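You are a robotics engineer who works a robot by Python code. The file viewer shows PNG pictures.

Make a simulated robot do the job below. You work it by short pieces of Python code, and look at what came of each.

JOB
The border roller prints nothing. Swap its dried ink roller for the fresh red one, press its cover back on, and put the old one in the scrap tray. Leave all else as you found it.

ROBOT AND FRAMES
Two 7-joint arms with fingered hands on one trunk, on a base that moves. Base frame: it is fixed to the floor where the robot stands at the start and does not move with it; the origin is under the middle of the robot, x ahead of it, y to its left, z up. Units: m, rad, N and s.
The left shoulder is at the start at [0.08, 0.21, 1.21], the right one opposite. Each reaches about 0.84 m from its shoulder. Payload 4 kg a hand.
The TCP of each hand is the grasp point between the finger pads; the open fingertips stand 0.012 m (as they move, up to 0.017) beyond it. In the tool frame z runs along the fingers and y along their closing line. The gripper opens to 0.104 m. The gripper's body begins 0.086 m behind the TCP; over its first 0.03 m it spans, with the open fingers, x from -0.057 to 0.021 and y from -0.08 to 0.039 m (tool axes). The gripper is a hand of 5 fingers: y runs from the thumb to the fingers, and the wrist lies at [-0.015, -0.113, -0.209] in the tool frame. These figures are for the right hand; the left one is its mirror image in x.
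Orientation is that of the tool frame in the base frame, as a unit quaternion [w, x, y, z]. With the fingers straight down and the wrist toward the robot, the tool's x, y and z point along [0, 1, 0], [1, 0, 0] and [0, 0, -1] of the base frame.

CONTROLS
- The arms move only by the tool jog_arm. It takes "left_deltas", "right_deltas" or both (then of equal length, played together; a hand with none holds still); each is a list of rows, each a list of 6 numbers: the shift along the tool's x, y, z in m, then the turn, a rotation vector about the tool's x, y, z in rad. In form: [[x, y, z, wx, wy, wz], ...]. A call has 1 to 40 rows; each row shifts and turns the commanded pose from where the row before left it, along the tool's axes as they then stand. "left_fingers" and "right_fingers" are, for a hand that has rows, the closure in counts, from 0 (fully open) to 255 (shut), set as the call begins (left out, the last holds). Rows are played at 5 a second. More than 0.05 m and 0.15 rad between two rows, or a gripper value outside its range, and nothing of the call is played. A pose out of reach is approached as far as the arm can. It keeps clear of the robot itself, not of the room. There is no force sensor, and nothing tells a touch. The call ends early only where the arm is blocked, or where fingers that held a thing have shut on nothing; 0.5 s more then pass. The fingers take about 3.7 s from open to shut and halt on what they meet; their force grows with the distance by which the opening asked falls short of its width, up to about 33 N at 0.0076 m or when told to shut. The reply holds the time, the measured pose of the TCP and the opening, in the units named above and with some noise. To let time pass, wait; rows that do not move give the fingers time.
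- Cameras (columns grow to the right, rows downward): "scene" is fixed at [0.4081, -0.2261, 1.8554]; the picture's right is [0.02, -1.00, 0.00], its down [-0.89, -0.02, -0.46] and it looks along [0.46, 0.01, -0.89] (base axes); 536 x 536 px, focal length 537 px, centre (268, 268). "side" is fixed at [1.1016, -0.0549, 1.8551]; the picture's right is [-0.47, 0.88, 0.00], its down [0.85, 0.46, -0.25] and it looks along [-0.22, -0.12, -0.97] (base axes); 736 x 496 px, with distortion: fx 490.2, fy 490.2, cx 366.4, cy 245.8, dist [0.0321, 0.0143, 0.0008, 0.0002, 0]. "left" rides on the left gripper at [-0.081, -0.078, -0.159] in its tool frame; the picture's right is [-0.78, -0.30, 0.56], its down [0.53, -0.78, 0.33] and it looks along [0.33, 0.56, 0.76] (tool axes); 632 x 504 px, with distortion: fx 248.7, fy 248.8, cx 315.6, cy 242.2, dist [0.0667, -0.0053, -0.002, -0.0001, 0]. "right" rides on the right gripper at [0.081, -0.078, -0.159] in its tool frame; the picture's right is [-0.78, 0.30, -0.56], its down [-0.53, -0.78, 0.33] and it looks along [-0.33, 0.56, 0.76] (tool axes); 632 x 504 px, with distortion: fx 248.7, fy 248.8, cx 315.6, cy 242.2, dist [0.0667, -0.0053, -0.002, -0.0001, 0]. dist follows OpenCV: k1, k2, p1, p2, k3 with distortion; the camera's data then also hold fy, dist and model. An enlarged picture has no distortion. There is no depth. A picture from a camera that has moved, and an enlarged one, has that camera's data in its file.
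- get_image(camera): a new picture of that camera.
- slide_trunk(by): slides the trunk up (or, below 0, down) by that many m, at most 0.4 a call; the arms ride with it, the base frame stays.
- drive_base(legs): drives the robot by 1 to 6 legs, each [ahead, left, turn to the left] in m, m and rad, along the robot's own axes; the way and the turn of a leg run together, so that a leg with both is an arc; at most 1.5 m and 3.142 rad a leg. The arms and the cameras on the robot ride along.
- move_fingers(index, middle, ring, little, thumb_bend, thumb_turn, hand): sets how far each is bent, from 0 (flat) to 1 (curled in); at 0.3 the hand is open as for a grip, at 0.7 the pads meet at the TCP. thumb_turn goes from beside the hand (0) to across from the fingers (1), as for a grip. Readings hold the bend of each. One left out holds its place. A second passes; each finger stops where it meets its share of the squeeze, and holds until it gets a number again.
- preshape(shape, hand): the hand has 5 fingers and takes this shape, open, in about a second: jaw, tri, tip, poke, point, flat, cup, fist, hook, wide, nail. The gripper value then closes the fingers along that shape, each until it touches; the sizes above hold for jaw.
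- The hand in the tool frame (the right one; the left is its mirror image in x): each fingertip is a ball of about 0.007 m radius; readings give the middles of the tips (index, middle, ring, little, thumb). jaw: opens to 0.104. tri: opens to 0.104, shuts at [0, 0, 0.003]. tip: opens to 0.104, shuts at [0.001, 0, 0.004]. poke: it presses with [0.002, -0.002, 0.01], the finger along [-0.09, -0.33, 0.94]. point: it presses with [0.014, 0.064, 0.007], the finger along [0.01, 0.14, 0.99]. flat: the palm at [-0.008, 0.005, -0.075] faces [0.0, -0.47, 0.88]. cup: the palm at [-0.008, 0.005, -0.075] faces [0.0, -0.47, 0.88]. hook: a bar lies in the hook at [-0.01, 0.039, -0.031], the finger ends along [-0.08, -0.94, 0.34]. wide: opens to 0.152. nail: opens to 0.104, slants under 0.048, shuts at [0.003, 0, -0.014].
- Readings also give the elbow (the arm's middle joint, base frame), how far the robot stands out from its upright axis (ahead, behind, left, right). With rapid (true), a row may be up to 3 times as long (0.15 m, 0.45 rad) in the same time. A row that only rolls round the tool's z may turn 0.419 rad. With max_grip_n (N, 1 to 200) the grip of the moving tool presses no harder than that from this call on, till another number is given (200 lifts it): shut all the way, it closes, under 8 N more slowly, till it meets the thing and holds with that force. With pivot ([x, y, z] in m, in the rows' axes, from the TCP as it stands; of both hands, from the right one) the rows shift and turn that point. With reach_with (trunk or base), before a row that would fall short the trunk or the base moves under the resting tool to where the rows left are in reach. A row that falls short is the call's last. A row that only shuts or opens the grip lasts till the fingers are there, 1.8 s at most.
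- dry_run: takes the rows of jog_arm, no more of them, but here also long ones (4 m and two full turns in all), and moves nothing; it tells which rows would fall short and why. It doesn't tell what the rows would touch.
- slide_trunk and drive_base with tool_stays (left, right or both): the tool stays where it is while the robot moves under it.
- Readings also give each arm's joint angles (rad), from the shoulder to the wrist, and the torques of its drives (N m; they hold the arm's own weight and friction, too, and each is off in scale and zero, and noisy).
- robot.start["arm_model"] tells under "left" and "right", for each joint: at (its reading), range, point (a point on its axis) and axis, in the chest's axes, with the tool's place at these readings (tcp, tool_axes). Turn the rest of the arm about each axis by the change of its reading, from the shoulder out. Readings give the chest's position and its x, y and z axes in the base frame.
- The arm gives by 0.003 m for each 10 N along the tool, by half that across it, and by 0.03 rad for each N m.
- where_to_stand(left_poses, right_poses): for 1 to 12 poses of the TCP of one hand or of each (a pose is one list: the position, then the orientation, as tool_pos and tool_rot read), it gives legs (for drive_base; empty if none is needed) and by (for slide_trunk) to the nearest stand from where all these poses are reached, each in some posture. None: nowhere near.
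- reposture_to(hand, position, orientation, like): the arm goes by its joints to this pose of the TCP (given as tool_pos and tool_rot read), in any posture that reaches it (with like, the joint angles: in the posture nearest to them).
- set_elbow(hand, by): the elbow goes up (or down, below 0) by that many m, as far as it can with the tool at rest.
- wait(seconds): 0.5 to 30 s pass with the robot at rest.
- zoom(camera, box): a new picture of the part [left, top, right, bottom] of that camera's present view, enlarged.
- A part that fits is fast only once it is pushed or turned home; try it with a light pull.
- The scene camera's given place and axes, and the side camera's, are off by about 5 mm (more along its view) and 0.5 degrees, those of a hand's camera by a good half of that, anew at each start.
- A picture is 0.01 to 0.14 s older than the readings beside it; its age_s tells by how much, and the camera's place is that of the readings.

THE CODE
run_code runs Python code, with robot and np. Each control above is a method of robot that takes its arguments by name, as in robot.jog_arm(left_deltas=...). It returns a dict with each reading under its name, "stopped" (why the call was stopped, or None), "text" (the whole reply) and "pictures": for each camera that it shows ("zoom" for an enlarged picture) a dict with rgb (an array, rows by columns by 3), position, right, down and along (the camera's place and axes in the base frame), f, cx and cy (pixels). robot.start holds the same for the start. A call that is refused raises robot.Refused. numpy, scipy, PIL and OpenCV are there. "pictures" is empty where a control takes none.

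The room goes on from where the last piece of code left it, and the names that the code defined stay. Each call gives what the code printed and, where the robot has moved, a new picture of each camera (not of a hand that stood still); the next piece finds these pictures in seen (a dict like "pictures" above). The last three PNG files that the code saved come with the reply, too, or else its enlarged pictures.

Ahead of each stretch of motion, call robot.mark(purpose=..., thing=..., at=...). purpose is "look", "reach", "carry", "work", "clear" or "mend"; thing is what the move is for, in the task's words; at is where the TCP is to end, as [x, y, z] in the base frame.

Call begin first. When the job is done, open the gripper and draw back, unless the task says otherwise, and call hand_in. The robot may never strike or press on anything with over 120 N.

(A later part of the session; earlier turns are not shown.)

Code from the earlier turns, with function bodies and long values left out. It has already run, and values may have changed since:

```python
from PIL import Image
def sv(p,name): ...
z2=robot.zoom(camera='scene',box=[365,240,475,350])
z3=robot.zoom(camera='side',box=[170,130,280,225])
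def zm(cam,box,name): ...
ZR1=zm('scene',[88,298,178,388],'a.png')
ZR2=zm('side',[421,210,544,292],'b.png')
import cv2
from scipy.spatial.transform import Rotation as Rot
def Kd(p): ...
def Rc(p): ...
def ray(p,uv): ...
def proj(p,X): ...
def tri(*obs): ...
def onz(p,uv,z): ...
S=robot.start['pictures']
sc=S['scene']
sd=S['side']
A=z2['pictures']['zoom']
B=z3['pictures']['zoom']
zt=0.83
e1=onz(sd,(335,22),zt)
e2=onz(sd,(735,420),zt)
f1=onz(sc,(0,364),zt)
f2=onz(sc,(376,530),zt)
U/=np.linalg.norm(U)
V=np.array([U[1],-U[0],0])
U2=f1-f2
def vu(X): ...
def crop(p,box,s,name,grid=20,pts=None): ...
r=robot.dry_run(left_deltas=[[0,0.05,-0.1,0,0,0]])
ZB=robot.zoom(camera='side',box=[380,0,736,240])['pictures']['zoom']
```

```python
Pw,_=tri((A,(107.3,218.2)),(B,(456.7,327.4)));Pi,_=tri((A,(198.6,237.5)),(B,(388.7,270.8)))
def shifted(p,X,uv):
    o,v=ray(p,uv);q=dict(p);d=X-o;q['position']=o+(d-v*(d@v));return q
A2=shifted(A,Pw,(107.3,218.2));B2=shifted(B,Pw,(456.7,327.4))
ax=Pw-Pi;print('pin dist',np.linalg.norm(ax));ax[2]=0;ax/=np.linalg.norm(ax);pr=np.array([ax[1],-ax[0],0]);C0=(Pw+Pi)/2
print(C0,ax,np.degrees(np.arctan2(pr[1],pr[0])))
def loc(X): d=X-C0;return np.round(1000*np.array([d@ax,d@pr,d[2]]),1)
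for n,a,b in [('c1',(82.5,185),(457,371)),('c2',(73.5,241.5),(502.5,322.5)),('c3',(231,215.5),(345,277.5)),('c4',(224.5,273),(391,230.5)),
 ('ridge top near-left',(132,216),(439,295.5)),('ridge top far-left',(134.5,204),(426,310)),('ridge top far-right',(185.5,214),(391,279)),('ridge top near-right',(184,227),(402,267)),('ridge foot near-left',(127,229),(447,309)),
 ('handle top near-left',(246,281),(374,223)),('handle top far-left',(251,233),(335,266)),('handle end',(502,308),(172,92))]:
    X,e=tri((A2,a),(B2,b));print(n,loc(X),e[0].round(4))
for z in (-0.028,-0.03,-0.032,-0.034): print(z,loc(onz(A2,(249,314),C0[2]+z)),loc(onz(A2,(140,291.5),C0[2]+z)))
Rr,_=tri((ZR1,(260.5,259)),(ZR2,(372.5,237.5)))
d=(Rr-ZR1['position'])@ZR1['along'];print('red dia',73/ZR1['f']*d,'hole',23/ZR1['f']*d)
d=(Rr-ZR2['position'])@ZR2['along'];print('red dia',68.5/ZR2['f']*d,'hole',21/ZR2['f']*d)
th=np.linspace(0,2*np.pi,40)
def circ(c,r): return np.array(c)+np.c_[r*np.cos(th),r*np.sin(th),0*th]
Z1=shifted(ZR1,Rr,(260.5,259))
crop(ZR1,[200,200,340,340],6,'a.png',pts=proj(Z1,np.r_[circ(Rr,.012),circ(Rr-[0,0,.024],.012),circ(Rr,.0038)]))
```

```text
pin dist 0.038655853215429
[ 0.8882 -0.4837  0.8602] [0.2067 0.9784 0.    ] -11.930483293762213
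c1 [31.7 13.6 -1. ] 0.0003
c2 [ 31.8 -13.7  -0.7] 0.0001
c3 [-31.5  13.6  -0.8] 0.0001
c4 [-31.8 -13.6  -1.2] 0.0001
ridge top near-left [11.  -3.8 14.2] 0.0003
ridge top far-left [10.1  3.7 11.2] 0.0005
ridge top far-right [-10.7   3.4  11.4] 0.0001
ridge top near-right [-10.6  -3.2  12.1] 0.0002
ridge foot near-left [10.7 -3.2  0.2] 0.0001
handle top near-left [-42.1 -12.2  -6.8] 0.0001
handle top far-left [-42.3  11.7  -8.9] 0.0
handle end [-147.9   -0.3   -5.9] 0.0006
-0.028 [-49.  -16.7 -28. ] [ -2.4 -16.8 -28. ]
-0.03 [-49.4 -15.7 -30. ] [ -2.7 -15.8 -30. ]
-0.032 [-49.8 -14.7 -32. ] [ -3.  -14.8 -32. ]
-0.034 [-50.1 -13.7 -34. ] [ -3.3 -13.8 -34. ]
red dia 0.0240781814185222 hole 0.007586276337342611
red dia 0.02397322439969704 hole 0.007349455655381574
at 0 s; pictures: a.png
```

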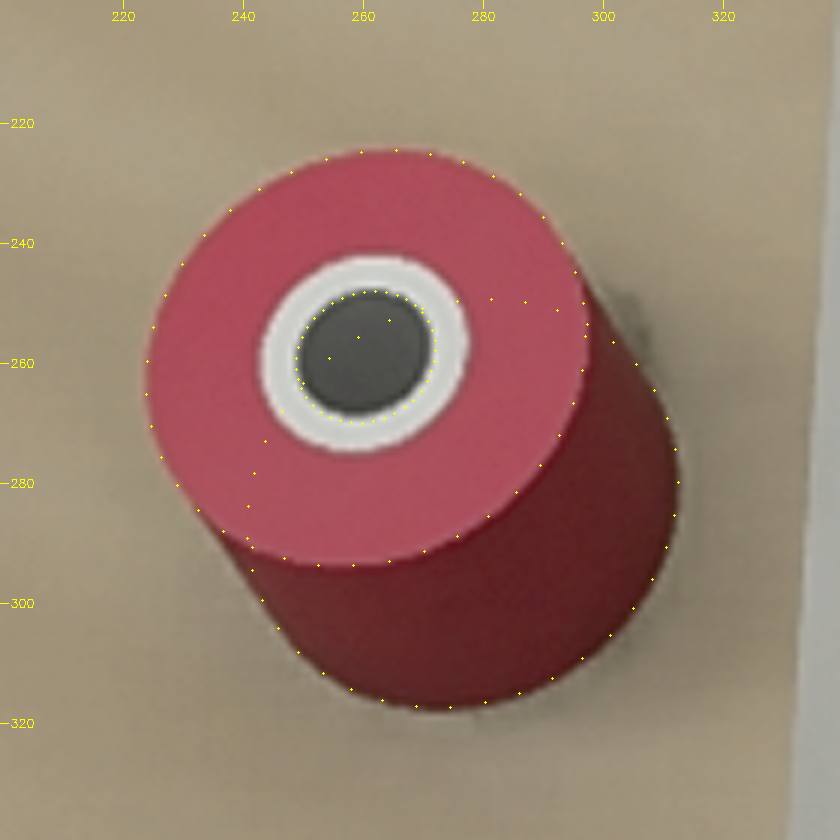

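```python
from scipy.optimize import least_squares
AM=robot.start['arm_model']
Z=np.array([0,0,1.])
def W(v,u,z): return v*V+u*U+z*Z
def rot(a,t): return Rot.from_rotvec(np.array(a,float)*t).as_matrix()
def fk(h,q,cp,cR):
    m=AM[h];R=np.eye(3);t=np.zeros(3);pts=[];axs=[]
    for i in range(7):
        p=np.array(m['point'][i]);a=np.array(m['axis'][i]);a=a/np.linalg.norm(a)
        pts.append(R@p+t);axs.append(R@a)
        Ri=rot(a,q[i]-m['at'][i]);t=R@(p-Ri@p)+t;R=R@Ri
    return cp+cR@(R@np.array(m['tcp'])+t),cR@R@np.array(m['tool_axes']).T,cp+np.array(pts)@cR.T,np.array(axs)@cR.T
def down(yaw,roll=0,pitch=0):
    # yaw: heading of tool y (deg); roll about tool y; pitch>0: fingers point more forward
    y=np.array([np.cos(np.radians(yaw)),np.sin(np.radians(yaw)),0]);z=-Z;x=np.cross(y,z)
    return np.c_[x,y,z]@rot([0,1,0],np.radians(roll))@rot([1,0,0],-np.radians(pitch))
def chest(v,u,hd,z): return W(v,u,z),rot(Z,np.radians(hd))
WR={'right':np.array([-0.015,-0.113,-0.209]),'left':np.array([0.015,-0.113,-0.209])}
CAM={'right':np.array([0.081,-0.078,-0.159]),'left':np.array([-0.081,-0.078,-0.159])}
for h in AM:
    P=np.array(AM[h]['point']);print(h,np.linalg.norm(P[3]-P[1]),np.linalg.norm(P[5]-P[3]))
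def elbow_at(h,p,R,cp,cR,sw):
    s=cp+cR@np.array(AM[h]['point'][1]);w=p+R@WR[h];d=np.linalg.norm(w-s)
    if d>0.598: return None
    n=(w-s)/d;dn=-Z+n*n[2];dn/=np.linalg.norm(dn);out=np.cross(n,dn)*(1 if h=='left' else -1)
    return s,(s+w)/2+np.sqrt(.3007**2-d*d/4)*(np.cos(sw)*dn+np.sin(sw)*out),w,d
def ik(h,p,R,cp,cR,e,q0):
    q=np.array(q0,float)
    for it in range(60):
        pp,RR,P,Ax=fk(h,q,cp,cR)
        err=np.r_[p-pp,0.3*Rot.from_matrix(R@RR.T).as_rotvec(),0.3*(e-P[3])]
        J=np.zeros((9,7))
        for i in range(7):
            J[:3,i]=np.cross(Ax[i],pp-P[i]);J[3:6,i]=0.3*Ax[i]
            if i<3:J[6:,i]=0.3*np.cross(Ax[i],P[3]-P[i])
        dq=np.linalg.solve(J.T@J+1e-5*np.eye(7),J.T@err);m=np.abs(dq).max()
        q+=dq*min(1,.3/max(m,1e-9))
        if m<1e-4:break
    return q,np.linalg.norm(err)
def quad(a,b,c,n=30,m=20):
    a,b,c=map(np.array,(a,b,c));s,t=np.meshgrid(np.linspace(0,1,n),np.linspace(0,1,m))
    return a+s.reshape(-1,1)*(b-a)+t.reshape(-1,1)*(c-a)
S1=quad([0.8249,-0.0278,1.0878],[0.6945,-0.4219,1.0876],[0.6818,0.0182,0.831],60,40)
S2=quad([1.0677,-0.1926,1.0872],np.array([1.0677,-0.1926,1.0872])+0.415*U,[0.9259,-0.139,0.831],60,40)
from scipy.spatial import cKDTree
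T1=cKDTree(S1);T2=cKDTree(S2)
def spheres(h,p,R,s=None,e=None):
    sx=1 if h=='right' else -1
    L=[]
    def add(x,y,z,r):L.append(np.r_[p+R@np.array([sx*x,y,z]),r])
    add(-.015,-.113,-.209,.05);add(-.015,-.09,-.18,.045);add(-.015,-.07,-.153,.042);add(.081,-.078,-.159,.032);add(.045,-.075,-.157,.02)
    for x in (-.036,0.002):
        add(x,-.035,-.12,.024);add(x,-.005,-.1,.023);add(x,.025,-.08,.022)
    if s is not None:
        w=p+R@WR[h]
        for t in np.linspace(0,1,9): L.append(np.r_[e+(w-e)*t,.06-.012*t]);L.append(np.r_[s+(e-s)*t,.06])
    return np.array(L)
def clear(Sp):
    c=Sp[:,:3];r=Sp[:,3]
    return np.array([(T1.query(c)[0]-r).min(),(T2.query(c)[0]-r).min(),(c@U+.355-r).min(),(1.165-c@V-r).min(),(c[:,2]-.83-r).min()])
def mutual(a,b): return (np.linalg.norm(a[:,None,:3]-b[None,:,:3],axis=2)-a[:,None,3]-b[None,:,3]).min()
pL=C0+[0,0,.012];print(down(-12,-10)@WR['left'])
tipR=C0-ax*.085+[0,0,-.007]
for st in [(0.38,0.04,-35,1.36),(0.42,0.04,-35,1.38),(0.45,0.06,-35,1.40),(0.45,0.06,-45,1.38)]:
    cp,cR=chest(*st);print('STAND',st)
    RR=down(-12,0,25);pR=tipR-RR@[0.014,0.064,0.007]
    for n,h,p,R in [('ridge','left',pL,down(-12,-5)),('over','left',W(.85,.1,1.13),down(-25)),('tray','left',W(.843,.39,.85),down(-40)),('red','left',Rr,down(-25)),('overred','left',Rr+[0,0,.27],down(-25)),('hold','right',pR,RR)]:
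        for sw in (30,60,90):
            x=elbow_at(h,p,R,cp,cR,np.radians(sw))
            if x is None: print(n,'far');break
            s,e,w,d=x;q,er=ik(h,p,R,cp,cR,e,AM[h]['at'])
            print(n,sw,round(d,3),q.round(2),round(er,3),clear(spheres(h,p,R,s,e)).round(3))
```

```text
left 0.30072302871579354 0.30064059938737486
right 0.30073847442587054 0.3007011805763323
[-0.0999  0.0734  0.2032]
STAND (0.38, 0.04, -35, 1.36)
ridge 30 0.584 [-0.38  0.92 -0.59  0.35 -0.16 -0.88  1.35] 0.0 [-0.021  0.269  0.113  0.116  0.097]
ridge 60 0.584 [-0.31  0.99 -1.14  0.35  0.28 -0.87  1.47] 0.0 [-0.008  0.268  0.113  0.116  0.097]
ridge 90 0.584 [-0.3   1.08 -1.67  0.35  0.73 -0.83  1.57] 0.0 [0.006 0.269 0.113 0.116 0.097]
over 30 0.255 [ 0.63  0.65 -0.97  2.13  0.21 -1.94  0.7 ] 0.0 [0.062 0.213 0.348 0.266 0.225]
over 60 0.255 [ 0.86  1.07 -1.38  2.13  0.59 -1.76  1.13] 0.0 [0.122 0.213 0.348 0.266 0.324]
over 90 0.255 [ 0.89  1.53 -1.64  2.13  0.86 -1.45  1.48] 0.0 [0.128 0.213 0.348 0.266 0.358]
tray 30 0.438 [-1.1  -0.38  1.7   1.38  0.88 -1.   -0.93] 0.0 [0.039 0.059 0.522 0.265 0.078]
tray 60 0.438 [-1.14 -0.71  1.32  1.38  1.13 -0.72 -0.69] 0.0 [0.039 0.059 0.522 0.265 0.078]
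tray 90 0.438 [ 1.83  1.01 -2.12  1.38  1.38 -0.4  -0.5 ] 0.0 [0.039 0.059 0.522 0.265 0.078]
red 30 0.326 [-2.73  0.59  3.53  1.86  0.71 -0.82 -0.87] 0.0 [0.026 0.197 0.483 0.423 0.081]
red 60 0.326 [-3.32  0.79  3.67  1.86  0.62 -0.56 -0.35] 0.0 [0.026 0.197 0.522 0.423 0.081]
red 90 0.326 [-0.65 -1.    0.51  1.86  0.14 -0.38  0.53] 0.0 [0.026 0.197 0.522 0.423 0.081]
overred 30 0.137 [-0.59 -0.52  1.69  2.55  0.99 -1.79 -0.16] 0.0 [0.116 0.334 0.522 0.423 0.208]
overred 60 0.137 [-0.57 -1.02  1.52  2.55  1.14 -1.35  0.08] 0.0 [0.116 0.334 0.522 0.423 0.313]
overred 90 0.137 [-0.64 -1.52  1.38  2.55  1.2  -0.89  0.3 ] 0.0 [0.116 0.334 0.522 0.423 0.351]
hold 30 0.543 [ 0.44  0.48 -0.86  0.76  1.74 -0.2  -1.44] 0.0 [0.056 0.38  0.021 0.19  0.064]
hold 60 0.543 [ 0.58  0.66 -1.47  0.76  0.29  0.08  0.49] 0.0 [ 0.056  0.38  -0.033  0.19   0.064]
hold 90 0.543 [ 0.55  0.85 -1.93  0.76  1.52  0.24 -0.26] 0.0 [ 0.056  0.38  -0.062  0.19   0.064]
STAND (0.42, 0.04, -35, 1.38)
ridge 30 0.569 [-0.37  0.79 -0.64  0.52 -0.19 -0.96  1.43] 0.0 [-0.021  0.261  0.113  0.116  0.097]
ridge 60 0.569 [-0.26  0.9  -1.22  0.52  0.22 -0.95  1.59] 0.0 [0.001 0.248 0.113 0.116 0.097]
ridge 90 0.569 [-0.24  1.03 -1.73  0.52  0.63 -0.9   1.75] 0.0 [0.02  0.25  0.113 0.116 0.097]
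over 30 0.222 [ 0.77  0.56 -1.19  2.25  0.13 -1.93  0.76] 0.0 [0.062 0.213 0.348 0.266 0.232]
over 60 0.222 [ 0.91  1.02 -1.52  2.25  0.5  -1.78  1.23] 0.0 [0.123 0.213 0.348 0.266 0.332]
over 90 0.222 [ 0.88  1.49 -1.74  2.25  0.76 -1.5   1.61] 0.0 [0.128 0.213 0.348 0.266 0.358]
tray 30 0.432 [-0.78 -0.35  1.46  1.41  0.91 -0.99 -1.05] 0.0 [0.039 0.059 0.522 0.265 0.078]
tray 60 0.432 [-0.94 -0.67  1.2   1.41  1.16 -0.69 -0.82] 0.0 [0.039 0.059 0.522 0.265 0.078]
tray 90 0.432 [ 1.98  0.97 -2.19  1.4   1.39 -0.37 -0.63] 0.0 [0.039 0.059 0.522 0.265 0.078]
red 30 0.338 [-2.38  0.62  3.45  1.81  0.84 -0.9  -1.24] 0.0 [0.026 0.197 0.422 0.423 0.081]
red 60 0.338 [-2.98  0.78  3.59  1.81  0.86 -0.58 -0.83] 0.0 [0.026 0.197 0.522 0.423 0.081]
red 90 0.338 [-0.33 -0.96  0.44  1.81  0.49 -0.31 -0.08] 0.0 [0.026 0.197 0.522 0.423 0.081]
overred 30 0.126 [-3.08  0.51  4.42  2.59  1.05 -1.75 -0.46] 0.0 [0.116 0.334 0.522 0.423 0.23 ]
overred 60 0.126 [-3.29  0.99  4.43  2.59  1.18 -1.29 -0.24] 0.0 [0.116 0.334 0.522 0.423 0.33 ]
overred 90 0.126 [-3.46  1.47  4.34  2.59  1.22 -0.82 -0.03] 0.0 [0.116 0.334 0.522 0.423 0.351]
hold 30 0.532 [ 0.63  0.39 -1.02  0.84  1.9  -0.2  -1.63] 0.0 [0.056 0.38  0.021 0.19  0.064]
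hold 60 0.532 [ 0.75  0.59 -1.6   0.84  0.58  0.12  0.16] 0.0 [ 0.056  0.38  -0.037  0.19   0.064]
hold 90 0.532 [ 0.67  0.8  -2.02  0.84  1.55  0.31 -0.34] 0.0 [ 0.056  0.38  -0.071  0.19   0.064]
STAND (0.45, 0.06, -35, 1.4)
ridge 30 0.576 [-0.46  0.78 -0.63  0.46 -0.23 -0.94  1.53] 0.0 [-0.01   0.256  0.113  0.116  0.097]
ridge 60 0.576 [-0.37  0.88 -1.2   0.46  0.19 -0.94  1.68] 0.0 [0.01  0.245 0.113 0.116 0.097]
ridge 90 0.576 [-0.35  0.99 -1.72  0.46  0.62 -0.9   1.81] 0.0 [0.024 0.247 0.113 0.116 0.097]
over 30 0.213 [ 0.8   0.51 -1.4   2.28  0.02 -1.93  0.88] 0.0 [0.062 0.213 0.348 0.266 0.246]
over 60 0.213 [ 0.83  0.98 -1.65  2.28  0.39 -1.82  1.37] 0.0 [0.127 0.213 0.348 0.266 0.345]
over 90 0.213 [ 0.75  1.45 -1.84  2.28  0.67 -1.58  1.78] 0.0 [0.128 0.213 0.348 0.266 0.358]
tray 30 0.426 [-0.44 -0.34  1.14  1.44  0.91 -0.94 -1.12] 0.0 [0.039 0.059 0.542 0.265 0.078]
tray 60 0.426 [-0.78 -0.65  1.04  1.44  1.13 -0.64 -0.87] 0.0 [0.039 0.059 0.542 0.265 0.078]
tray 90 0.426 [-1.06 -0.93  0.85  1.44  1.3  -0.32 -0.61] 0.0 [0.039 0.059 0.542 0.265 0.078]
red 30 0.35 [-2.07  0.66  3.36  1.77  0.88 -0.96 -1.53] 0.0 [0.026 0.197 0.39  0.423 0.081]
red 60 0.35 [-2.66  0.78  3.48  1.77  0.98 -0.63 -1.19] 0.0 [0.026 0.197 0.481 0.423 0.081]
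red 90 0.35 [-3.17  0.92  3.48  1.77  0.8  -0.31 -0.62] 0.0 [0.026 0.197 0.542 0.423 0.081]
overred 30 0.114 [-2.42  0.6   3.95  2.63  1.03 -1.71 -0.8 ] 0.0 [0.116 0.334 0.444 0.423 0.27 ]
overred 60 0.114 [-2.86  1.    4.13  2.63  1.14 -1.26 -0.56] 0.0 [0.116 0.334 0.514 0.423 0.351]
overred 90 0.114 [-3.16  1.42  4.1   2.63  1.14 -0.79 -0.31] 0.0 [0.116 0.334 0.542 0.423 0.351]
hold 30 0.534 [ 0.78  0.34 -1.09  0.82  2.08 -0.28 -1.87] 0.0 [0.056 0.38  0.021 0.19  0.064]
hold 60 0.534 [ 0.88  0.55 -1.66  0.82  3.38 -0.19 -2.71] 0.0 [ 0.056  0.38  -0.017  0.19   0.064]
hold 90 0.534 [ 0.78  0.75 -2.06  0.82  1.28  0.34 -0.15] 0.0 [ 0.056  0.38  -0.055  0.19   0.064]
STAND (0.45, 0.06, -45, 1.38)
ridge 30 0.532 [-0.11  0.63 -0.77  0.84 -0.22 -1.13  1.5 ] 0.0 [-0.028  0.224  0.113  0.116  0.097]
ridge 60 0.532 [ 0.04  0.82 -1.37  0.84  0.16 -1.13  1.74] 0.0 [0.016 0.199 0.113 0.116 0.097]
ridge 90 0.532 [ 0.03  1.03 -1.84  0.84  0.54 -1.06  1.96] 0.0 [0.036 0.201 0.113 0.116 0.097]
over 30 0.17 [ 1.05  0.51 -1.44  2.44  0.05 -2.04  0.87] 0.0 [0.031 0.213 0.348 0.266 0.227]
over 60 0.17 [ 1.07  1.   -1.64  2.44  0.44 -1.92  1.39] 0.0 [0.113 0.213 0.348 0.266 0.33 ]
over 90 0.17 [ 1.    1.49 -1.8   2.44  0.72 -1.65  1.81] 0.0 [0.128 0.213 0.348 0.259 0.358]
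tray 30 0.411 [-0.12 -0.35  1.16  1.5   0.94 -1.07 -1.22] 0.0 [0.039 0.059 0.517 0.265 0.078]
tray 60 0.411 [-0.44 -0.67  1.06  1.5   1.19 -0.76 -1.  ] 0.0 [0.039 0.059 0.517 0.265 0.078]
tray 90 0.411 [-0.72 -0.97  0.86  1.5   1.44 -0.41 -0.84] 0.0 [0.039 0.059 0.517 0.265 0.078]
red 30 0.339 [-1.69  0.61  3.46  1.81  0.88 -1.21 -1.67] 0.0 [0.026 0.197 0.352 0.423 0.081]
red 60 0.339 [-2.29  0.77  3.6   1.81  1.07 -0.87 -1.41] 0.0 [0.026 0.197 0.416 0.423 0.081]
red 90 0.339 [-2.78  0.96  3.59  1.81  1.18 -0.5  -1.13] 0.0 [0.026 0.197 0.517 0.423 0.081]
overred 30 0.128 [-2.41  0.51  4.45  2.58  1.31 -1.93 -0.81] 0.0 [0.116 0.334 0.452 0.423 0.23 ]
overred 60 0.128 [-2.6   0.99  4.44  2.58  1.47 -1.44 -0.72] 0.0 [0.116 0.334 0.468 0.423 0.33 ]
overred 90 0.128 [-2.77  1.47  4.35  2.58  1.61 -0.94 -0.7 ] 0.0 [0.116 0.334 0.512 0.423 0.351]
hold 30 0.541 [ 0.4   0.42 -0.93  0.77  1.94 -0.26 -1.69] 0.0 [0.056 0.38  0.021 0.19  0.064]
hold 60 0.541 [ 0.54  0.61 -1.53  0.77  3.27 -0.15 -2.55] 0.0 [ 0.056  0.38  -0.018  0.19   0.064]
hold 90 0.541 [ 0.48  0.8  -1.98  0.77  1.3   0.28 -0.11] 0.0 [ 0.056  0.38  -0.051  0.19   0.064]
at 0 s; pictures: none, as the robot has not moved
```

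```python
import itertools
pInk=np.r_[Pi[:2],0.852];pL=np.r_[C0[:2],0.872]
tipR=C0-ax*.08+[0,0,-.007]
res=[]
for v,u,hd,z in itertools.product((0.42,0.46,0.50),(0.0,0.04,0.08,0.12),(-30,-40,-50,-60),(1.34,1.38,1.42,1.46)):
    cp,cR=chest(v,u,hd,z)
    RR=down(-15,0,20);pR=tipR-RR@[0.014,0.064,0.007]
    x=elbow_at('right',pR,RR,cp,cR,np.radians(15))
    if x is None or x[3]>0.575: continue
    SR=spheres('right',pR,RR,x[0],x[1]);cr=clear(SR);dr=x[3]
    for roll in (0,-8,-16):
        o=[];ok=True
        for p,R in ((pL,down(-12,roll)),(pInk,down(-24,roll))):
            for sw in (30,60,90):
                x=elbow_at('left',p,R,cp,cR,np.radians(sw))
                if x is None or x[3]>0.575: ok=False;break
                SL=spheres('left',p,R,x[0],x[1]);o.append(clear(SL)[0])
            if not ok:break
            o+= [x[3],mutual(SL,SR)]
        if ok: res.append([v,u,hd,z,roll,dr,cr[0],cr[2]]+o)
res=np.array(res)
for v in (0.42,0.46,0.5):
    r=res[res[:,0]==v];r=r[np.argsort(-np.minimum(r[:,9],r[:,14])-np.minimum(r[:,10],r[:,15]))][:10];print(r.round(3))
```

```text
[[  0.42    0.08  -60.      1.34    0.      0.568   0.051   0.04   -0.052   0.011   0.04    0.503   0.049  -0.054   0.004   0.042   0.513   0.026]
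 [  0.42    0.04  -60.      1.34    0.      0.56    0.051   0.04   -0.052   0.005   0.04    0.477   0.049  -0.051  -0.002   0.043   0.488   0.026]
 [  0.42    0.08  -60.      1.34   -8.      0.568   0.051   0.04   -0.052   0.006   0.037   0.484   0.06   -0.054  -0.      0.045   0.498   0.04 ]
 [  0.42    0.04  -50.      1.38    0.      0.556   0.051   0.04   -0.03    0.011   0.036   0.532   0.049  -0.037   0.003   0.031   0.543   0.026]
 [  0.42    0.    -50.      1.38    0.      0.552   0.051   0.031  -0.039   0.007   0.037   0.508   0.049  -0.047  -0.001   0.034   0.521   0.026]
 [  0.42    0.04  -50.      1.38   -8.      0.556   0.051   0.04   -0.039   0.006   0.033   0.515   0.06   -0.044   0.      0.034   0.53    0.04 ]
 [  0.42    0.08  -50.      1.38   -8.      0.564   0.051   0.04   -0.03    0.009   0.031   0.539   0.06   -0.034   0.003   0.03    0.553   0.04 ]
 [  0.42    0.08  -50.      1.38    0.      0.564   0.051   0.04   -0.019   0.012   0.032   0.557   0.049  -0.025   0.005   0.025   0.568   0.026]
 [  0.42    0.    -50.      1.38   -8.      0.552   0.051   0.031  -0.043   0.001   0.034   0.493   0.06   -0.051  -0.004   0.035   0.509   0.04 ]
 [  0.42    0.    -60.      1.34    0.      0.554   0.051   0.036  -0.053  -0.003   0.04    0.454   0.049  -0.054  -0.01    0.043   0.466   0.026]]
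[[  0.46    0.08  -60.      1.38    0.      0.564   0.051   0.04   -0.031   0.034   0.04    0.504   0.049  -0.034   0.03    0.047   0.516   0.026]
 [  0.46    0.12  -60.      1.34    0.      0.549   0.051   0.04   -0.044   0.034   0.04    0.51    0.049  -0.047   0.029   0.048   0.519   0.026]
 [  0.46    0.04  -60.      1.38    0.      0.556   0.051   0.04   -0.041   0.033   0.04    0.479   0.049  -0.045   0.028   0.048   0.491   0.026]
 [  0.46    0.08  -60.      1.34    0.      0.538   0.051   0.04   -0.047   0.033   0.04    0.482   0.049  -0.048   0.027   0.048   0.492   0.026]
 [  0.46    0.08  -60.      1.38   -8.      0.564   0.051   0.04   -0.04    0.031   0.037   0.486   0.06   -0.042   0.029   0.051   0.501   0.04 ]
 [  0.46    0.12  -60.      1.34   -8.      0.549   0.051   0.04   -0.047   0.033   0.037   0.49    0.06   -0.047   0.027   0.052   0.503   0.04 ]
 [  0.46    0.    -60.      1.38    0.      0.551   0.051   0.037  -0.045   0.029   0.04    0.456   0.049  -0.049   0.023   0.048   0.469   0.026]
 [  0.46    0.04  -60.      1.38   -8.      0.556   0.051   0.04   -0.046   0.028   0.037   0.463   0.06   -0.049   0.025   0.051   0.479   0.04 ]
 [  0.46    0.04  -60.      1.34    0.      0.529   0.051   0.04   -0.05    0.028   0.04    0.455   0.049  -0.052   0.022   0.048   0.466   0.026]
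 [  0.46    0.08  -60.      1.38  -16.      0.564   0.051   0.04   -0.047   0.026   0.035   0.473   0.065  -0.049   0.025   0.054   0.491   0.056]]
[[  0.5     0.    -60.      1.38    0.      0.523   0.051   0.035  -0.043   0.04    0.04    0.437   0.049  -0.046   0.043   0.048   0.45    0.026]
 [  0.5     0.    -60.      1.42    0.      0.553   0.051   0.04   -0.013   0.04    0.04    0.465   0.049  -0.017   0.041   0.048   0.479   0.026]
 [  0.5     0.    -60.      1.34    0.      0.495   0.051   0.031  -0.049   0.04    0.04    0.41    0.049  -0.052   0.042   0.048   0.423   0.026]
 [  0.5     0.08  -60.      1.34    0.      0.51    0.051   0.04   -0.029   0.04    0.04    0.464   0.049  -0.032   0.048   0.048   0.474   0.026]
 [  0.5     0.08  -60.      1.38    0.      0.538   0.051   0.04   -0.019   0.04    0.04    0.487   0.049  -0.022   0.046   0.048   0.498   0.026]
 [  0.5     0.04  -60.      1.42    0.      0.559   0.051   0.04   -0.005   0.04    0.04    0.488   0.049  -0.009   0.043   0.048   0.501   0.026]
 [  0.5     0.04  -60.      1.34    0.      0.501   0.051   0.04   -0.039   0.04    0.04    0.436   0.049  -0.043   0.048   0.048   0.447   0.026]
 [  0.5     0.04  -60.      1.38    0.      0.529   0.051   0.04   -0.03    0.04    0.04    0.461   0.049  -0.034   0.046   0.048   0.473   0.026]
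 [  0.5     0.08  -60.      1.42    0.      0.567   0.051   0.04    0.004   0.04    0.04    0.513   0.049  -0.      0.042   0.048   0.525   0.026]
 [  0.5     0.12  -60.      1.34    0.      0.522   0.051   0.04   -0.02    0.04    0.04    0.493   0.049  -0.023   0.048   0.048   0.502   0.026]]
at 0 s; pictures: none, as the robot has not moved
```

```python
from scipy.spatial.transform import Slerp
def qR(q): return Rot.from_quat([q[1],q[2],q[3],q[0]]).as_matrix()
def Rq(R): x,y,z,w=Rot.from_matrix(R).as_quat();return [w,x,y,z]
g=robot.get_image(camera='left');print(g['text']);print(g.keys())
def rows_along(poses):
    out=[]
    for (p0,R0),(p1,R1) in zip(poses[:-1],poses[1:]):
        out.append(np.r_[R0.T@(p1-p0),Rot.from_matrix(R0.T@R1).as_rotvec()].tolist())
    return out
st=robot.start
cur={h:(np.array(st[h+'_tool_pos']),qR(st[h+'_tool_rot'])) for h in ('left','right')}
STA=(0.47,0.08,-57,1.39);cpA,cRA=chest(*STA);cp0=np.array([0.0023,-0.002,1.2109])
def toStart(p,R): return cp0+cRA.T@(p-cpA),cRA.T@R
POKE=np.array([0.002,-0.002,0.01])
for a,pit in ((.065,35),(.08,30),(.1,30)):
    RR=down(-8,0,pit);pR=C0-ax*a+[0,0,-.007]-RR@POKE
    print(a,mutual(spheres('left',pL,down(-12)),spheres('right',pR,RR)),mutual(spheres('left',pInk,down(-12)),spheres('right',pR,RR)),clear(spheres('right',pR,RR)))
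    r=robot.dry_run(left_deltas=rows_along([cur['left'],toStart(pL,down(-12))]),right_deltas=rows_along([cur['right'],toStart(pR,RR)]));print(r['text'])
```

```text
taken
dict_keys(['stopped', 'text', 'taken', 'pictures'])
0.065 0.030507544137532094 0.007702683115871682 [0.0736 0.3472 0.0434 0.1501 0.0757]
every row is in reach
left fingertips at the last pose, as now bent (base frame): [[0.602, 0.177, 0.69], [0.591, 0.189, 0.689], [0.579, 0.202, 0.693], [0.566, 0.211, 0.712], [0.515, 0.098, 0.691]]
right fingertips at the last pose, as now bent (base frame): [[0.631, 0.13, 0.716], [0.645, 0.12, 0.716], [0.656, 0.107, 0.719], [0.659, 0.088, 0.734], [0.573, 0.053, 0.649]]
0.08 0.022672637943333927 0.005378530741504982 [0.0781 0.3586 0.0311 0.14   0.0884]
every row is in reach
left fingertips at the last pose, as now bent (base frame): [[0.602, 0.177, 0.69], [0.591, 0.189, 0.689], [0.579, 0.202, 0.693], [0.566, 0.211, 0.712], [0.515, 0.098, 0.691]]
right fingertips at the last pose, as now bent (base frame): [[0.644, 0.122, 0.712], [0.657, 0.112, 0.712], [0.669, 0.099, 0.715], [0.673, 0.081, 0.731], [0.582, 0.041, 0.654]]
0.1 0.02979168576841982 0.00787786661407628 [0.0862 0.3766 0.0114 0.1368 0.0884]
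every row is in reach
left fingertips at the last pose, as now bent (base frame): [[0.602, 0.177, 0.69], [0.591, 0.189, 0.689], [0.579, 0.202, 0.693], [0.566, 0.211, 0.712], [0.515, 0.098, 0.691]]
right fingertips at the last pose, as now bent (base frame): [[0.658, 0.108, 0.712], [0.672, 0.098, 0.712], [0.683, 0.085, 0.715], [0.687, 0.067, 0.731], [0.596, 0.027, 0.654]]
at 0 s; pictures: scene, side
```

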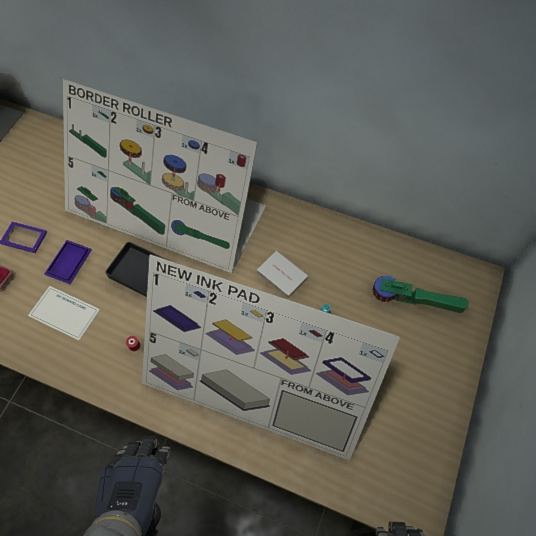

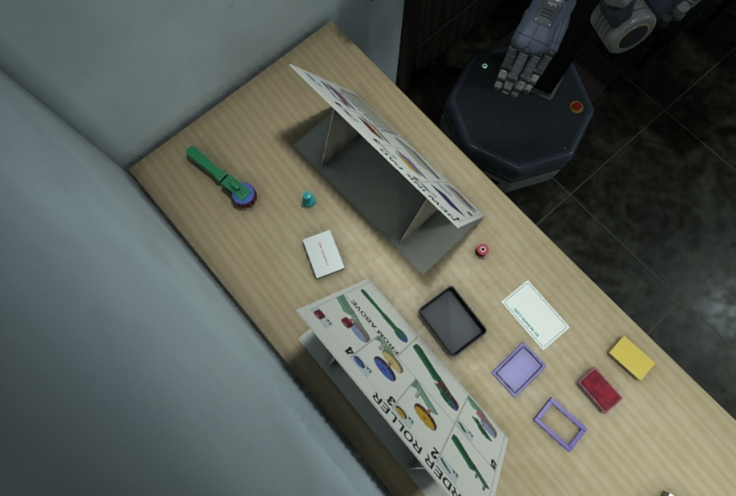

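```python
for h in ('left','right'):
    for i in range(4):
        p=robot.get_image(camera=h)['pictures'][h];print(h,p['position'],p['right'],p['along'])
    p=S[h];P,R=cur[h];print('in tool',R.T@(p['position']-P),(R.T@Rc(p)).T.round(4).tolist())
CAL={}
def zat(cam,X,half,name=None,ref=None):
    ref=ref or robot.get_image(camera=cam)['pictures'][cam]
    c=proj(ref,X)[0];H,Wd=ref['rgb'].shape[:2];hy=half*H/Wd
    cx=np.clip(c[0],half,Wd-half);cy=np.clip(c[1],hy,H-hy)
    z=robot.zoom(camera=cam,box=[int(round(cx-half)),int(round(cy-hy)),int(round(cx+half)),int(round(cy+hy))])['pictures']['zoom']
    if name: sv(z,name)
    return z
def over(p,X,name,gam=.6,s=1.5):
    im=np.clip(255*(np.asarray(p['rgb'])/255.)**gam,0,255).astype(np.uint8)
    im=cv2.resize(im,None,fx=s,fy=s,interpolation=cv2.INTER_CUBIC)
    if X is not None:
        for q in proj(p,X):
            if np.all(np.abs(q)<5000): cv2.circle(im,(int(round((q[0]+.5)*s-.5)),int(round((q[1]+.5)*s-.5))),1,(255,255,0),-1)
    Image.fromarray(im).save(name)
def ball(p,c,r=.007):
    v=c-p['position'];v/=np.linalg.norm(v);a=np.cross(v,p['down']);a/=np.linalg.norm(a);b=np.cross(v,a)
    return np.r_[[c],c+r*(np.outer(np.cos(th),a)+np.outer(np.sin(th),b))]
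P,R=cur['left'];tips=P+np.array(st['left_fingertips'])@R.T
CAL['Lf']=zat('left',tips[0]+[-.005,0,.01],53);CAL['Lt']=zat('left',tips[4],53)
over(CAL['Lf'],np.concatenate([ball(CAL['Lf'],t) for t in tips[:4]]),'a.png');over(CAL['Lt'],ball(CAL['Lt'],tips[4]),'b.png')
CAL['side']=zat('side',tips[1]+[0,0,.03],62);over(CAL['side'],np.concatenate([ball(CAL['side'],t) for t in tips[:4]]),'c.png')
```

```text
left [ 0.3934 -0.1516  1.2021] [-0.2963 -0.7762 -0.5566] [ 0.5538  0.3351 -0.7622]
left [ 0.3934 -0.1516  1.2021] [-0.2963 -0.7762 -0.5566] [ 0.5538  0.3351 -0.7622]
left [ 0.3934 -0.1516  1.2021] [-0.2963 -0.7762 -0.5566] [ 0.5538  0.3351 -0.7622]
left [ 0.3934 -0.1516  1.2021] [-0.2963 -0.7762 -0.5566] [ 0.5538  0.3351 -0.7622]
in tool [-0.0794 -0.0784 -0.1594] [[-0.777, -0.2955, 0.5559], [0.5336, -0.7776, 0.3324], [0.334, 0.5549, 0.7619]]
right [ 0.2951 -0.3184  1.1587] [ 0.2957 -0.7779  0.5544] [ 0.5544 -0.3329 -0.7628]
right [ 0.2951 -0.3184  1.1587] [ 0.2957 -0.7779  0.5544] [ 0.5544 -0.3329 -0.7628]
right [ 0.2951 -0.3184  1.1587] [ 0.2957 -0.7779  0.5544] [ 0.5544 -0.3329 -0.7628]
right [ 0.2951 -0.3184  1.1587] [ 0.2957 -0.7779  0.5544] [ 0.5544 -0.3329 -0.7628]
in tool [ 0.0804 -0.0797 -0.1597] [[-0.7771, 0.2933, -0.5567], [-0.5334, -0.7766, 0.3353], [-0.334, 0.5576, 0.76]]
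at 0 s; pictures: a.png, b.png, c.png
```

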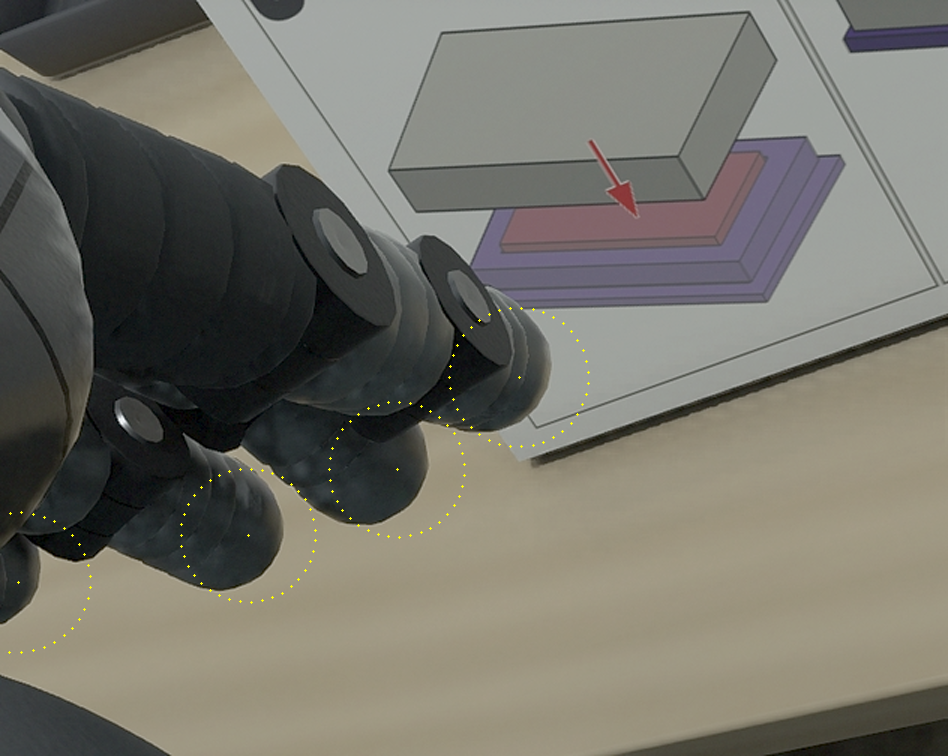

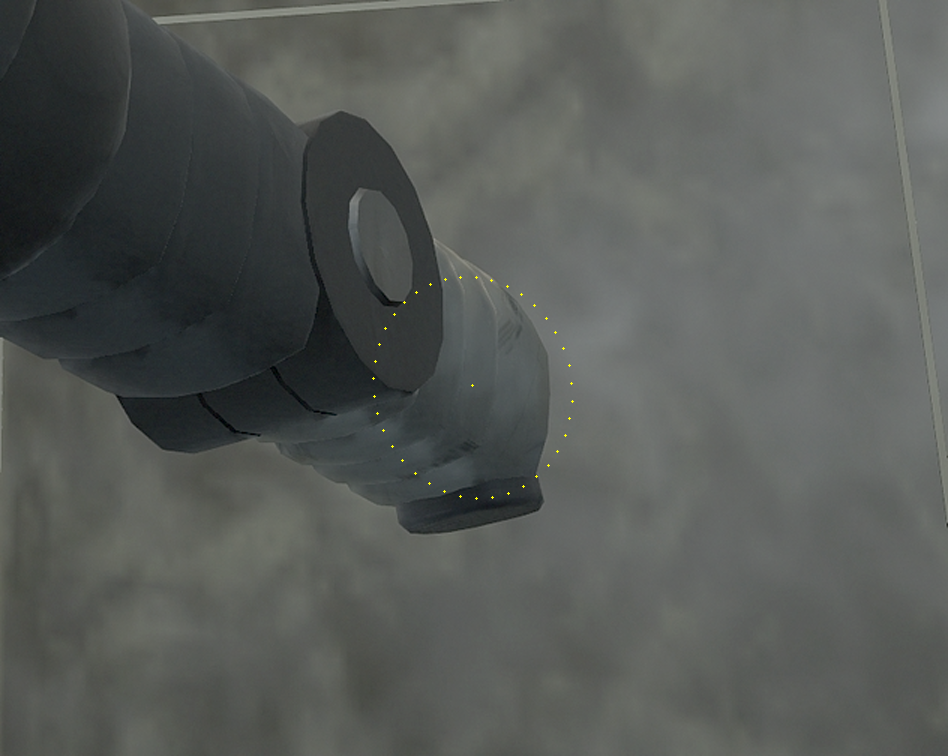

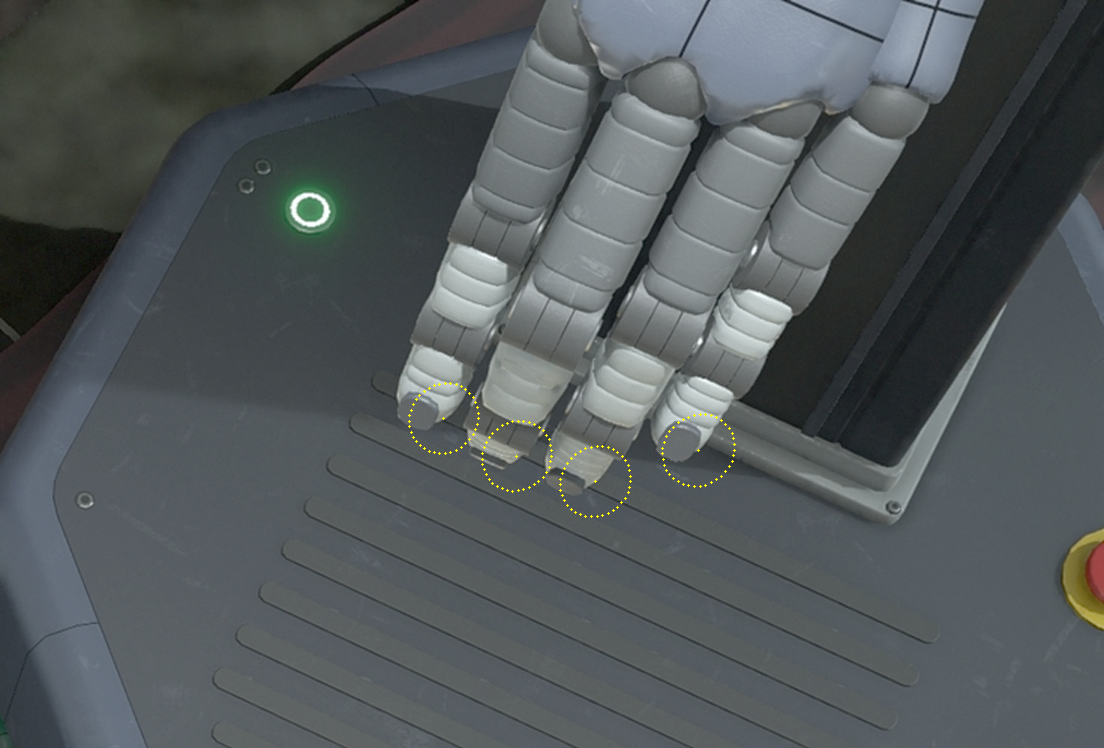

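```python
P,R=cur['right'];tipsR=P+np.array(st['right_fingertips'])@R.T
CAL['Rf']=zat('right',tipsR[0]+[-.005,0,.01],53);CAL['Rt']=zat('right',tipsR[4],53)
LOG=[]
last=dict(st)
def upd(r,show=True):
    global last
    last.update({k:v for k,v in r.items() if k!='pictures'});LOG.append(r)
    if r.get('stopped'): print('STOPPED',r['stopped'])
    if show: rep()
    return r
def meas(h): return np.array(last[h+'_tool_pos']),qR(last[h+'_tool_rot'])
def armpts(h):
    cp=np.array(last['chest position']);cR=np.array(last['chest axes']).T
    p,R=meas(h);s=cp+cR@np.array(AM[h]['point'][1]);e=np.array(last[h+'_elbow']);w=p+R@WR[h]
    n=(w-s)/np.linalg.norm(w-s);dn=-Z+n*n[2];dn/=np.linalg.norm(dn);out=np.cross(n,dn)*(1 if h=='left' else -1)
    return s,e,w,np.degrees(np.arctan2((e-s)@out,(e-s)@dn))
def rep():
    Sp={}
    for h in ('left','right'):
        p,R=meas(h);s,e,w,sw=armpts(h);Sp[h]=spheres(h,p,R,s,e)
        print(h,'pos',p,'err mm',((p-cur[h][0])*1e3).round(1),'rot err deg',np.degrees(Rot.from_matrix(cur[h][1].T@R).as_rotvec()).round(2),'w',last[h+'_gripper_width'])
        print('   elbow vu',vu(e).round(3),'swivel',round(sw),'clear',clear(Sp[h]).round(3),'q',last[h+'_joint angles'],'tau',last[h+'_joint torques'])
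    print('t',last['t'],'mutual',mutual(Sp['left'],Sp['right']).round(3),'base',last['robot x, y, heading'],'chest',last['chest position'],'out',last['stands out'])
def curve(wps,n,ease=True,blend=0.04):
    # wps: list of (p,R); smooth path with rounded corners, n rows
    P=np.array([w[0] for w in wps]);Rs=Rot.from_matrix([w[1] for w in wps])
    d=np.maximum(np.linalg.norm(np.diff(P,axis=0),axis=1),(Rs[:-1].inv()*Rs[1:]).magnitude()/3)+1e-6
    s=np.r_[0,np.cumsum(d)];L=s[-1];sl=Slerp(s,Rs)
    t=np.linspace(0,1,n+1)
    if ease and n>2:
        v=np.minimum(1,np.minimum(np.arange(n)+.7,n-np.arange(n)-.4)/min(3,n/2));t=np.r_[0,np.cumsum(v)]/v.sum()
    out=[]
    for x in np.clip(t*L,0,L):
        b=min(blend,x,L-x);xs=np.linspace(x-b,x+b,15)
        out.append((np.array([np.interp(xs,s,P[:,k]).mean() for k in range(3)]),sl(x).as_matrix()))
    return out
def plan(left=None,right=None,step=.035,n=None,blend=.04):
    H={h:w for h,w in (('left',left),('right',right)) if w is not None}
    for m in ([n] if n else range(1,41)):
        C={h:curve([cur[h]]+list(w),m,blend=blend) for h,w in H.items()}
        rows={h:np.array(rows_along(c)) for h,c in C.items()}
        if all(np.linalg.norm(r[:,:3],axis=1).max()<=step and np.linalg.norm(r[:,3:],axis=1).max()<=min(.14,step*4) for r in rows.values()): break
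    return C,rows
def move(left=None,right=None,step=.035,n=None,blend=.04,show=True,**kw):
    C,rows=plan(left,right,step,n,blend)
    r=robot.jog_arm(**{h+'_deltas':x.tolist() for h,x in rows.items()},**kw)
    for h in C: cur[h]=C[h][-1]
    t0=r['text'].split('\n')[0]
    if not t0.startswith('t:'): print(t0)
    return upd(r,show)
def dry(left=None,right=None,**k):
    C,rows=plan(left,right,**k);print(len(next(iter(rows.values()))),robot.dry_run(**{h+'_deltas':x.tolist() for h,x in rows.items()})['text'].split('fingertips')[0])
    if len(C)==2: print('mutual',min(mutual(spheres('left',*a),spheres('right',*b)) for a,b in zip(C['left'],C['right'])))
    for h in C: print(h,np.min([clear(spheres(h,*a)) for a in C[h]],axis=0))
def sync(*hs):
    for h in hs or ('left','right'): cur[h]=meas(h)
preL=(W(.99,-.03,1.18),down(-15));preR=(W(1.0,-.18,1.135),down(-12,0,25))
robot.mark(purpose='reach',thing='border roller cover and handle',at=pL.tolist())
upd(robot.slide_trunk(by=0.18),False);sync();rep()
cp0=np.array(last['chest position'])
print(toStart(*preL)[0],toStart(*preR)[0])
dry([toStart(*preL)],[toStart(*preR)])
```

```text
left pos [ 0.4714 -0.0708  1.2224] err mm [0. 0. 0.] rot err deg [0. 0. 0.] w 0.1038
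   elbow vu [0.208 0.167 1.181] swivel 7 clear [0.345 0.59  0.323 0.653 0.291] q [-0.653, 0.878, -0.155, 1.621, -0.351, -1.99, 0.555] tau [-0.71, 15.1, 0.13, 1.45, -0.17, 0.59, 0.02]
right pos [ 0.3745 -0.3986  1.1781] err mm [0. 0. 0.] rot err deg [0. 0. 0.] w 0.1039
   elbow vu [ 0.252 -0.266  1.122] swivel 9 clear [0.319 0.684 0.013 0.614 0.231] q [1.084, 0.546, -0.278, 2.077, 0.663, -2.005, -0.337] tau [-0.07, 8.85, 0.91, 2.76, 0.45, 0.72, 0.17]
t 2.7 mutual 0.133 base [0.0044, -0.0004, 0.006] chest [0.0024, -0.0021, 1.389] out [0.548, 0.27, 0.298, 0.461]
[0.4881 0.2139 1.179 ] [0.5841 0.0982 1.134 ]
19 every row is in reach
left 
mutual 0.052307753229874576
left [0.3449 0.5905 0.3227 0.6535 0.407 ]
right [0.2519 0.4981 0.0132 0.6049 0.3651]
at 3 s; pictures: scene, right, left, side, 039_zoom.png, 041_zoom.png
```

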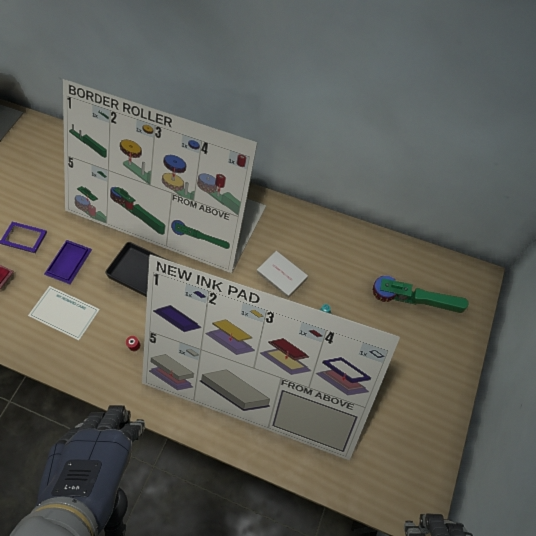

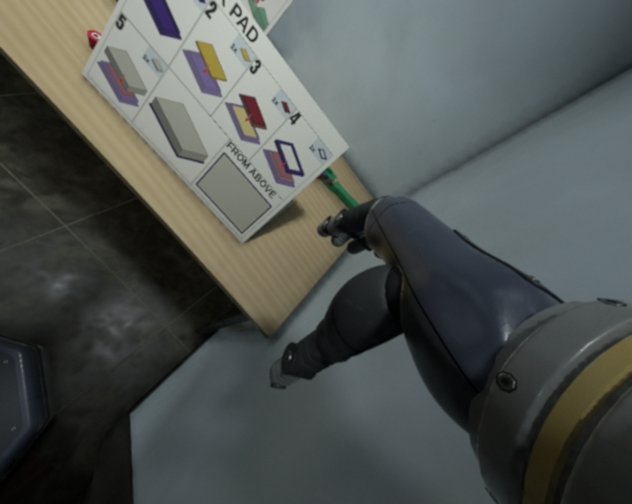

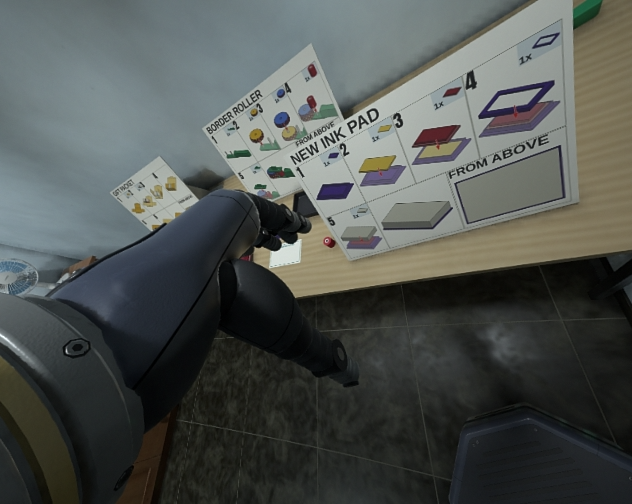

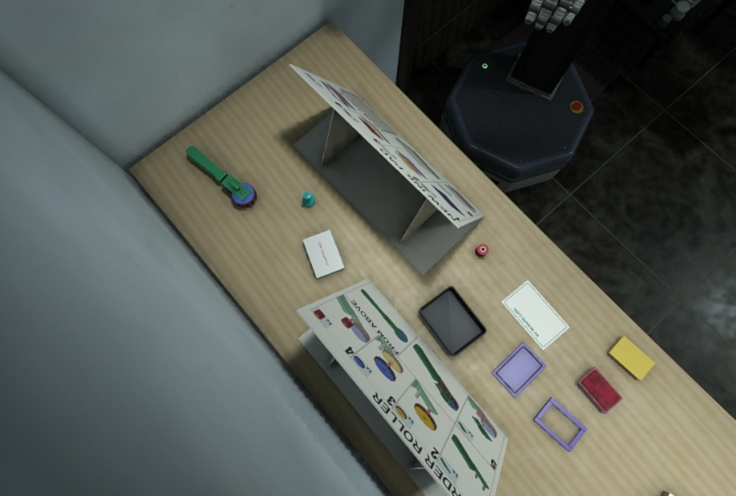

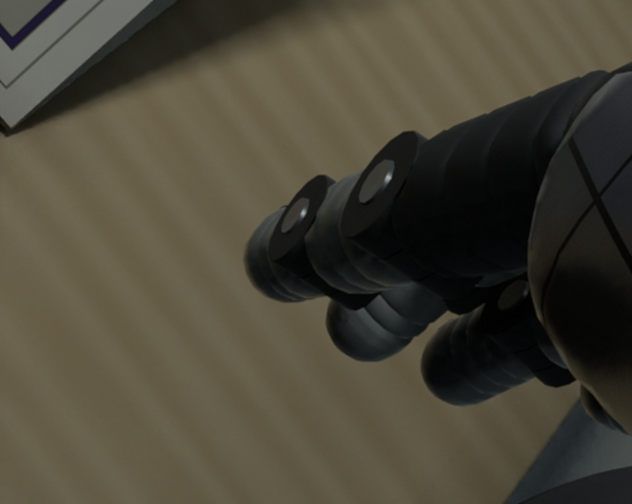

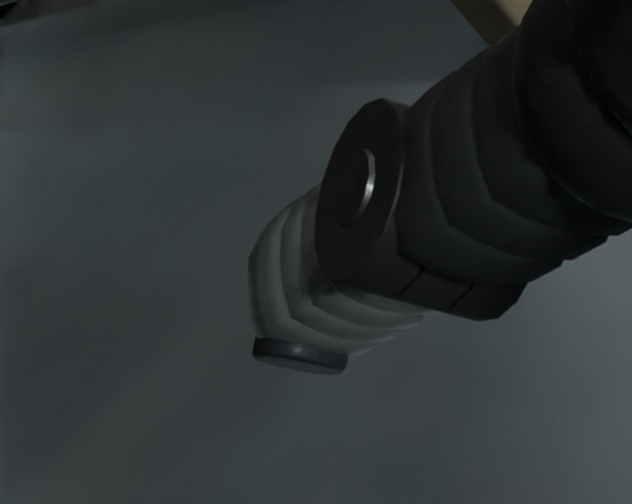

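```python
HIST=[dict(S),dict(seen)]
upd(robot.preshape(shape='tip',hand='left'),False);print(last['left_fingertips'],last['left_bend'])
upd(robot.preshape(shape='poke',hand='right'),False);print(last['right_fingertips'],last['right_bend'])
r=move([toStart(*preL)],[toStart(*preR)],left_fingers=175)
print(r['text'])
```

```text
[[-0.0001, 0.0579, 0.0023], [0.0089, -0.004, -0.0428], [0.0254, -0.0078, -0.0507], [0.0359, -0.0097, -0.0562], [0.0, -0.0592, 0.0018]] [0.31, 0.9, 0.92, 0.92, 0.3, 0.97]
[[0.0009, 0.0077, 0.0057], [-0.0093, -0.0036, -0.0435], [-0.0243, -0.0066, -0.0526], [-0.0391, -0.0093, -0.0567], [0.009, 0.0008, -0.0398]] [0.66, 0.9, 0.93, 0.93, 1.0, 0.95]
left pos [0.4866 0.2131 1.1786] err mm [-1.5 -0.8 -0.4] rot err deg [ 0.01 -0.26  0.05] w 0.0312
   elbow vu [0.165 0.179 1.143] swivel -17 clear [0.411 0.646 0.474 0.719 0.253] q [-0.588, 0.672, 0.49, 1.908, -0.808, -1.866, 0.349] tau [-0.37, 11.14, -1.78, 1.71, -0.05, 0.68, 0.04]
right pos [0.5834 0.0988 1.1354] err mm [-0.7  0.6  1.4] rot err deg [-0.37 -0.26  0.03] w 0.0001
   elbow vu [ 0.325 -0.125  1.147] swivel 26 clear [0.254 0.5   0.129 0.606 0.257] q [0.054, 0.686, -0.712, 1.442, 0.534, -0.869, -0.08] tau [-0.19, 11.44, 2.59, 5.46, 0.12, 1.09, 0.14]
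t 10.4 mutual 0.051 base [0.0044, -0.0004, 0.006] chest [0.004, -0.0007, 1.3889] out [0.625, 0.27, 0.3, 0.299]
t: 10.4
left_tool_pos: [0.4866, 0.2131, 1.1786]
left_tool_rot: [0.002, 0.407, 0.913, -0.001]
left_gripper_width: 0.0312
left_shape: tip
left_bend: [0.57, 0.93, 0.95, 0.96, 0.58, 1.0]
left_fingertips: [[0.0001, 0.0236, 0.0036], [0.0087, -0.0044, -0.0473], [0.025, -0.0069, -0.0549], [0.0363, -0.008, -0.0624], [0.0006, -0.0244, 0.0032]]
left_joint angles: [-0.588, 0.672, 0.49, 1.908, -0.808, -1.866, 0.349]
left_joint torques: [-0.37, 11.14, -1.78, 1.71, -0.05, 0.68, 0.04]
left_elbow: [0.2184, 0.1074, 1.1431]
right_tool_pos: [0.5834, 0.0988, 1.1354]
right_tool_rot: [0.086, 0.374, 0.901, 0.202]
right_gripper_width: 0.0001
right_shape: poke
right_bend: [0.71, 0.93, 0.95, 0.96, 1.0, 1.0]
right_fingertips: [[0.0022, 0.0014, 0.0029], [-0.0093, -0.004, -0.0473], [-0.0251, -0.0069, -0.0549], [-0.0375, -0.0088, -0.0625], [0.0058, -0.003, -0.0409]]
right_joint angles: [0.054, 0.686, -0.712, 1.442, 0.534, -0.869, -0.08]
right_joint torques: [-0.19, 11.44, 2.59, 5.46, 0.12, 1.09, 0.14]
right_elbow: [0.2587, -0.2333, 1.1469]
left joints allow a turn about the tool's z of: [4.363, -2.618]
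right joints allow a turn about the tool's z of: [1.396, -2.269]
trunk travel left (down, up): [-0.765, 0.075]
robot x, y, heading: [0.0044, -0.0004, 0.006]
stands out: [0.625, 0.27, 0.3, 0.299]
chest position: [0.004, -0.0007, 1.3889]
chest axes: [[1.0, 0.0, -0.0026], [0.0, 1.0, 0.0], [0.0026, 0.0, 1.0]]
at 10 s; pictures: scene, right, left, side
```

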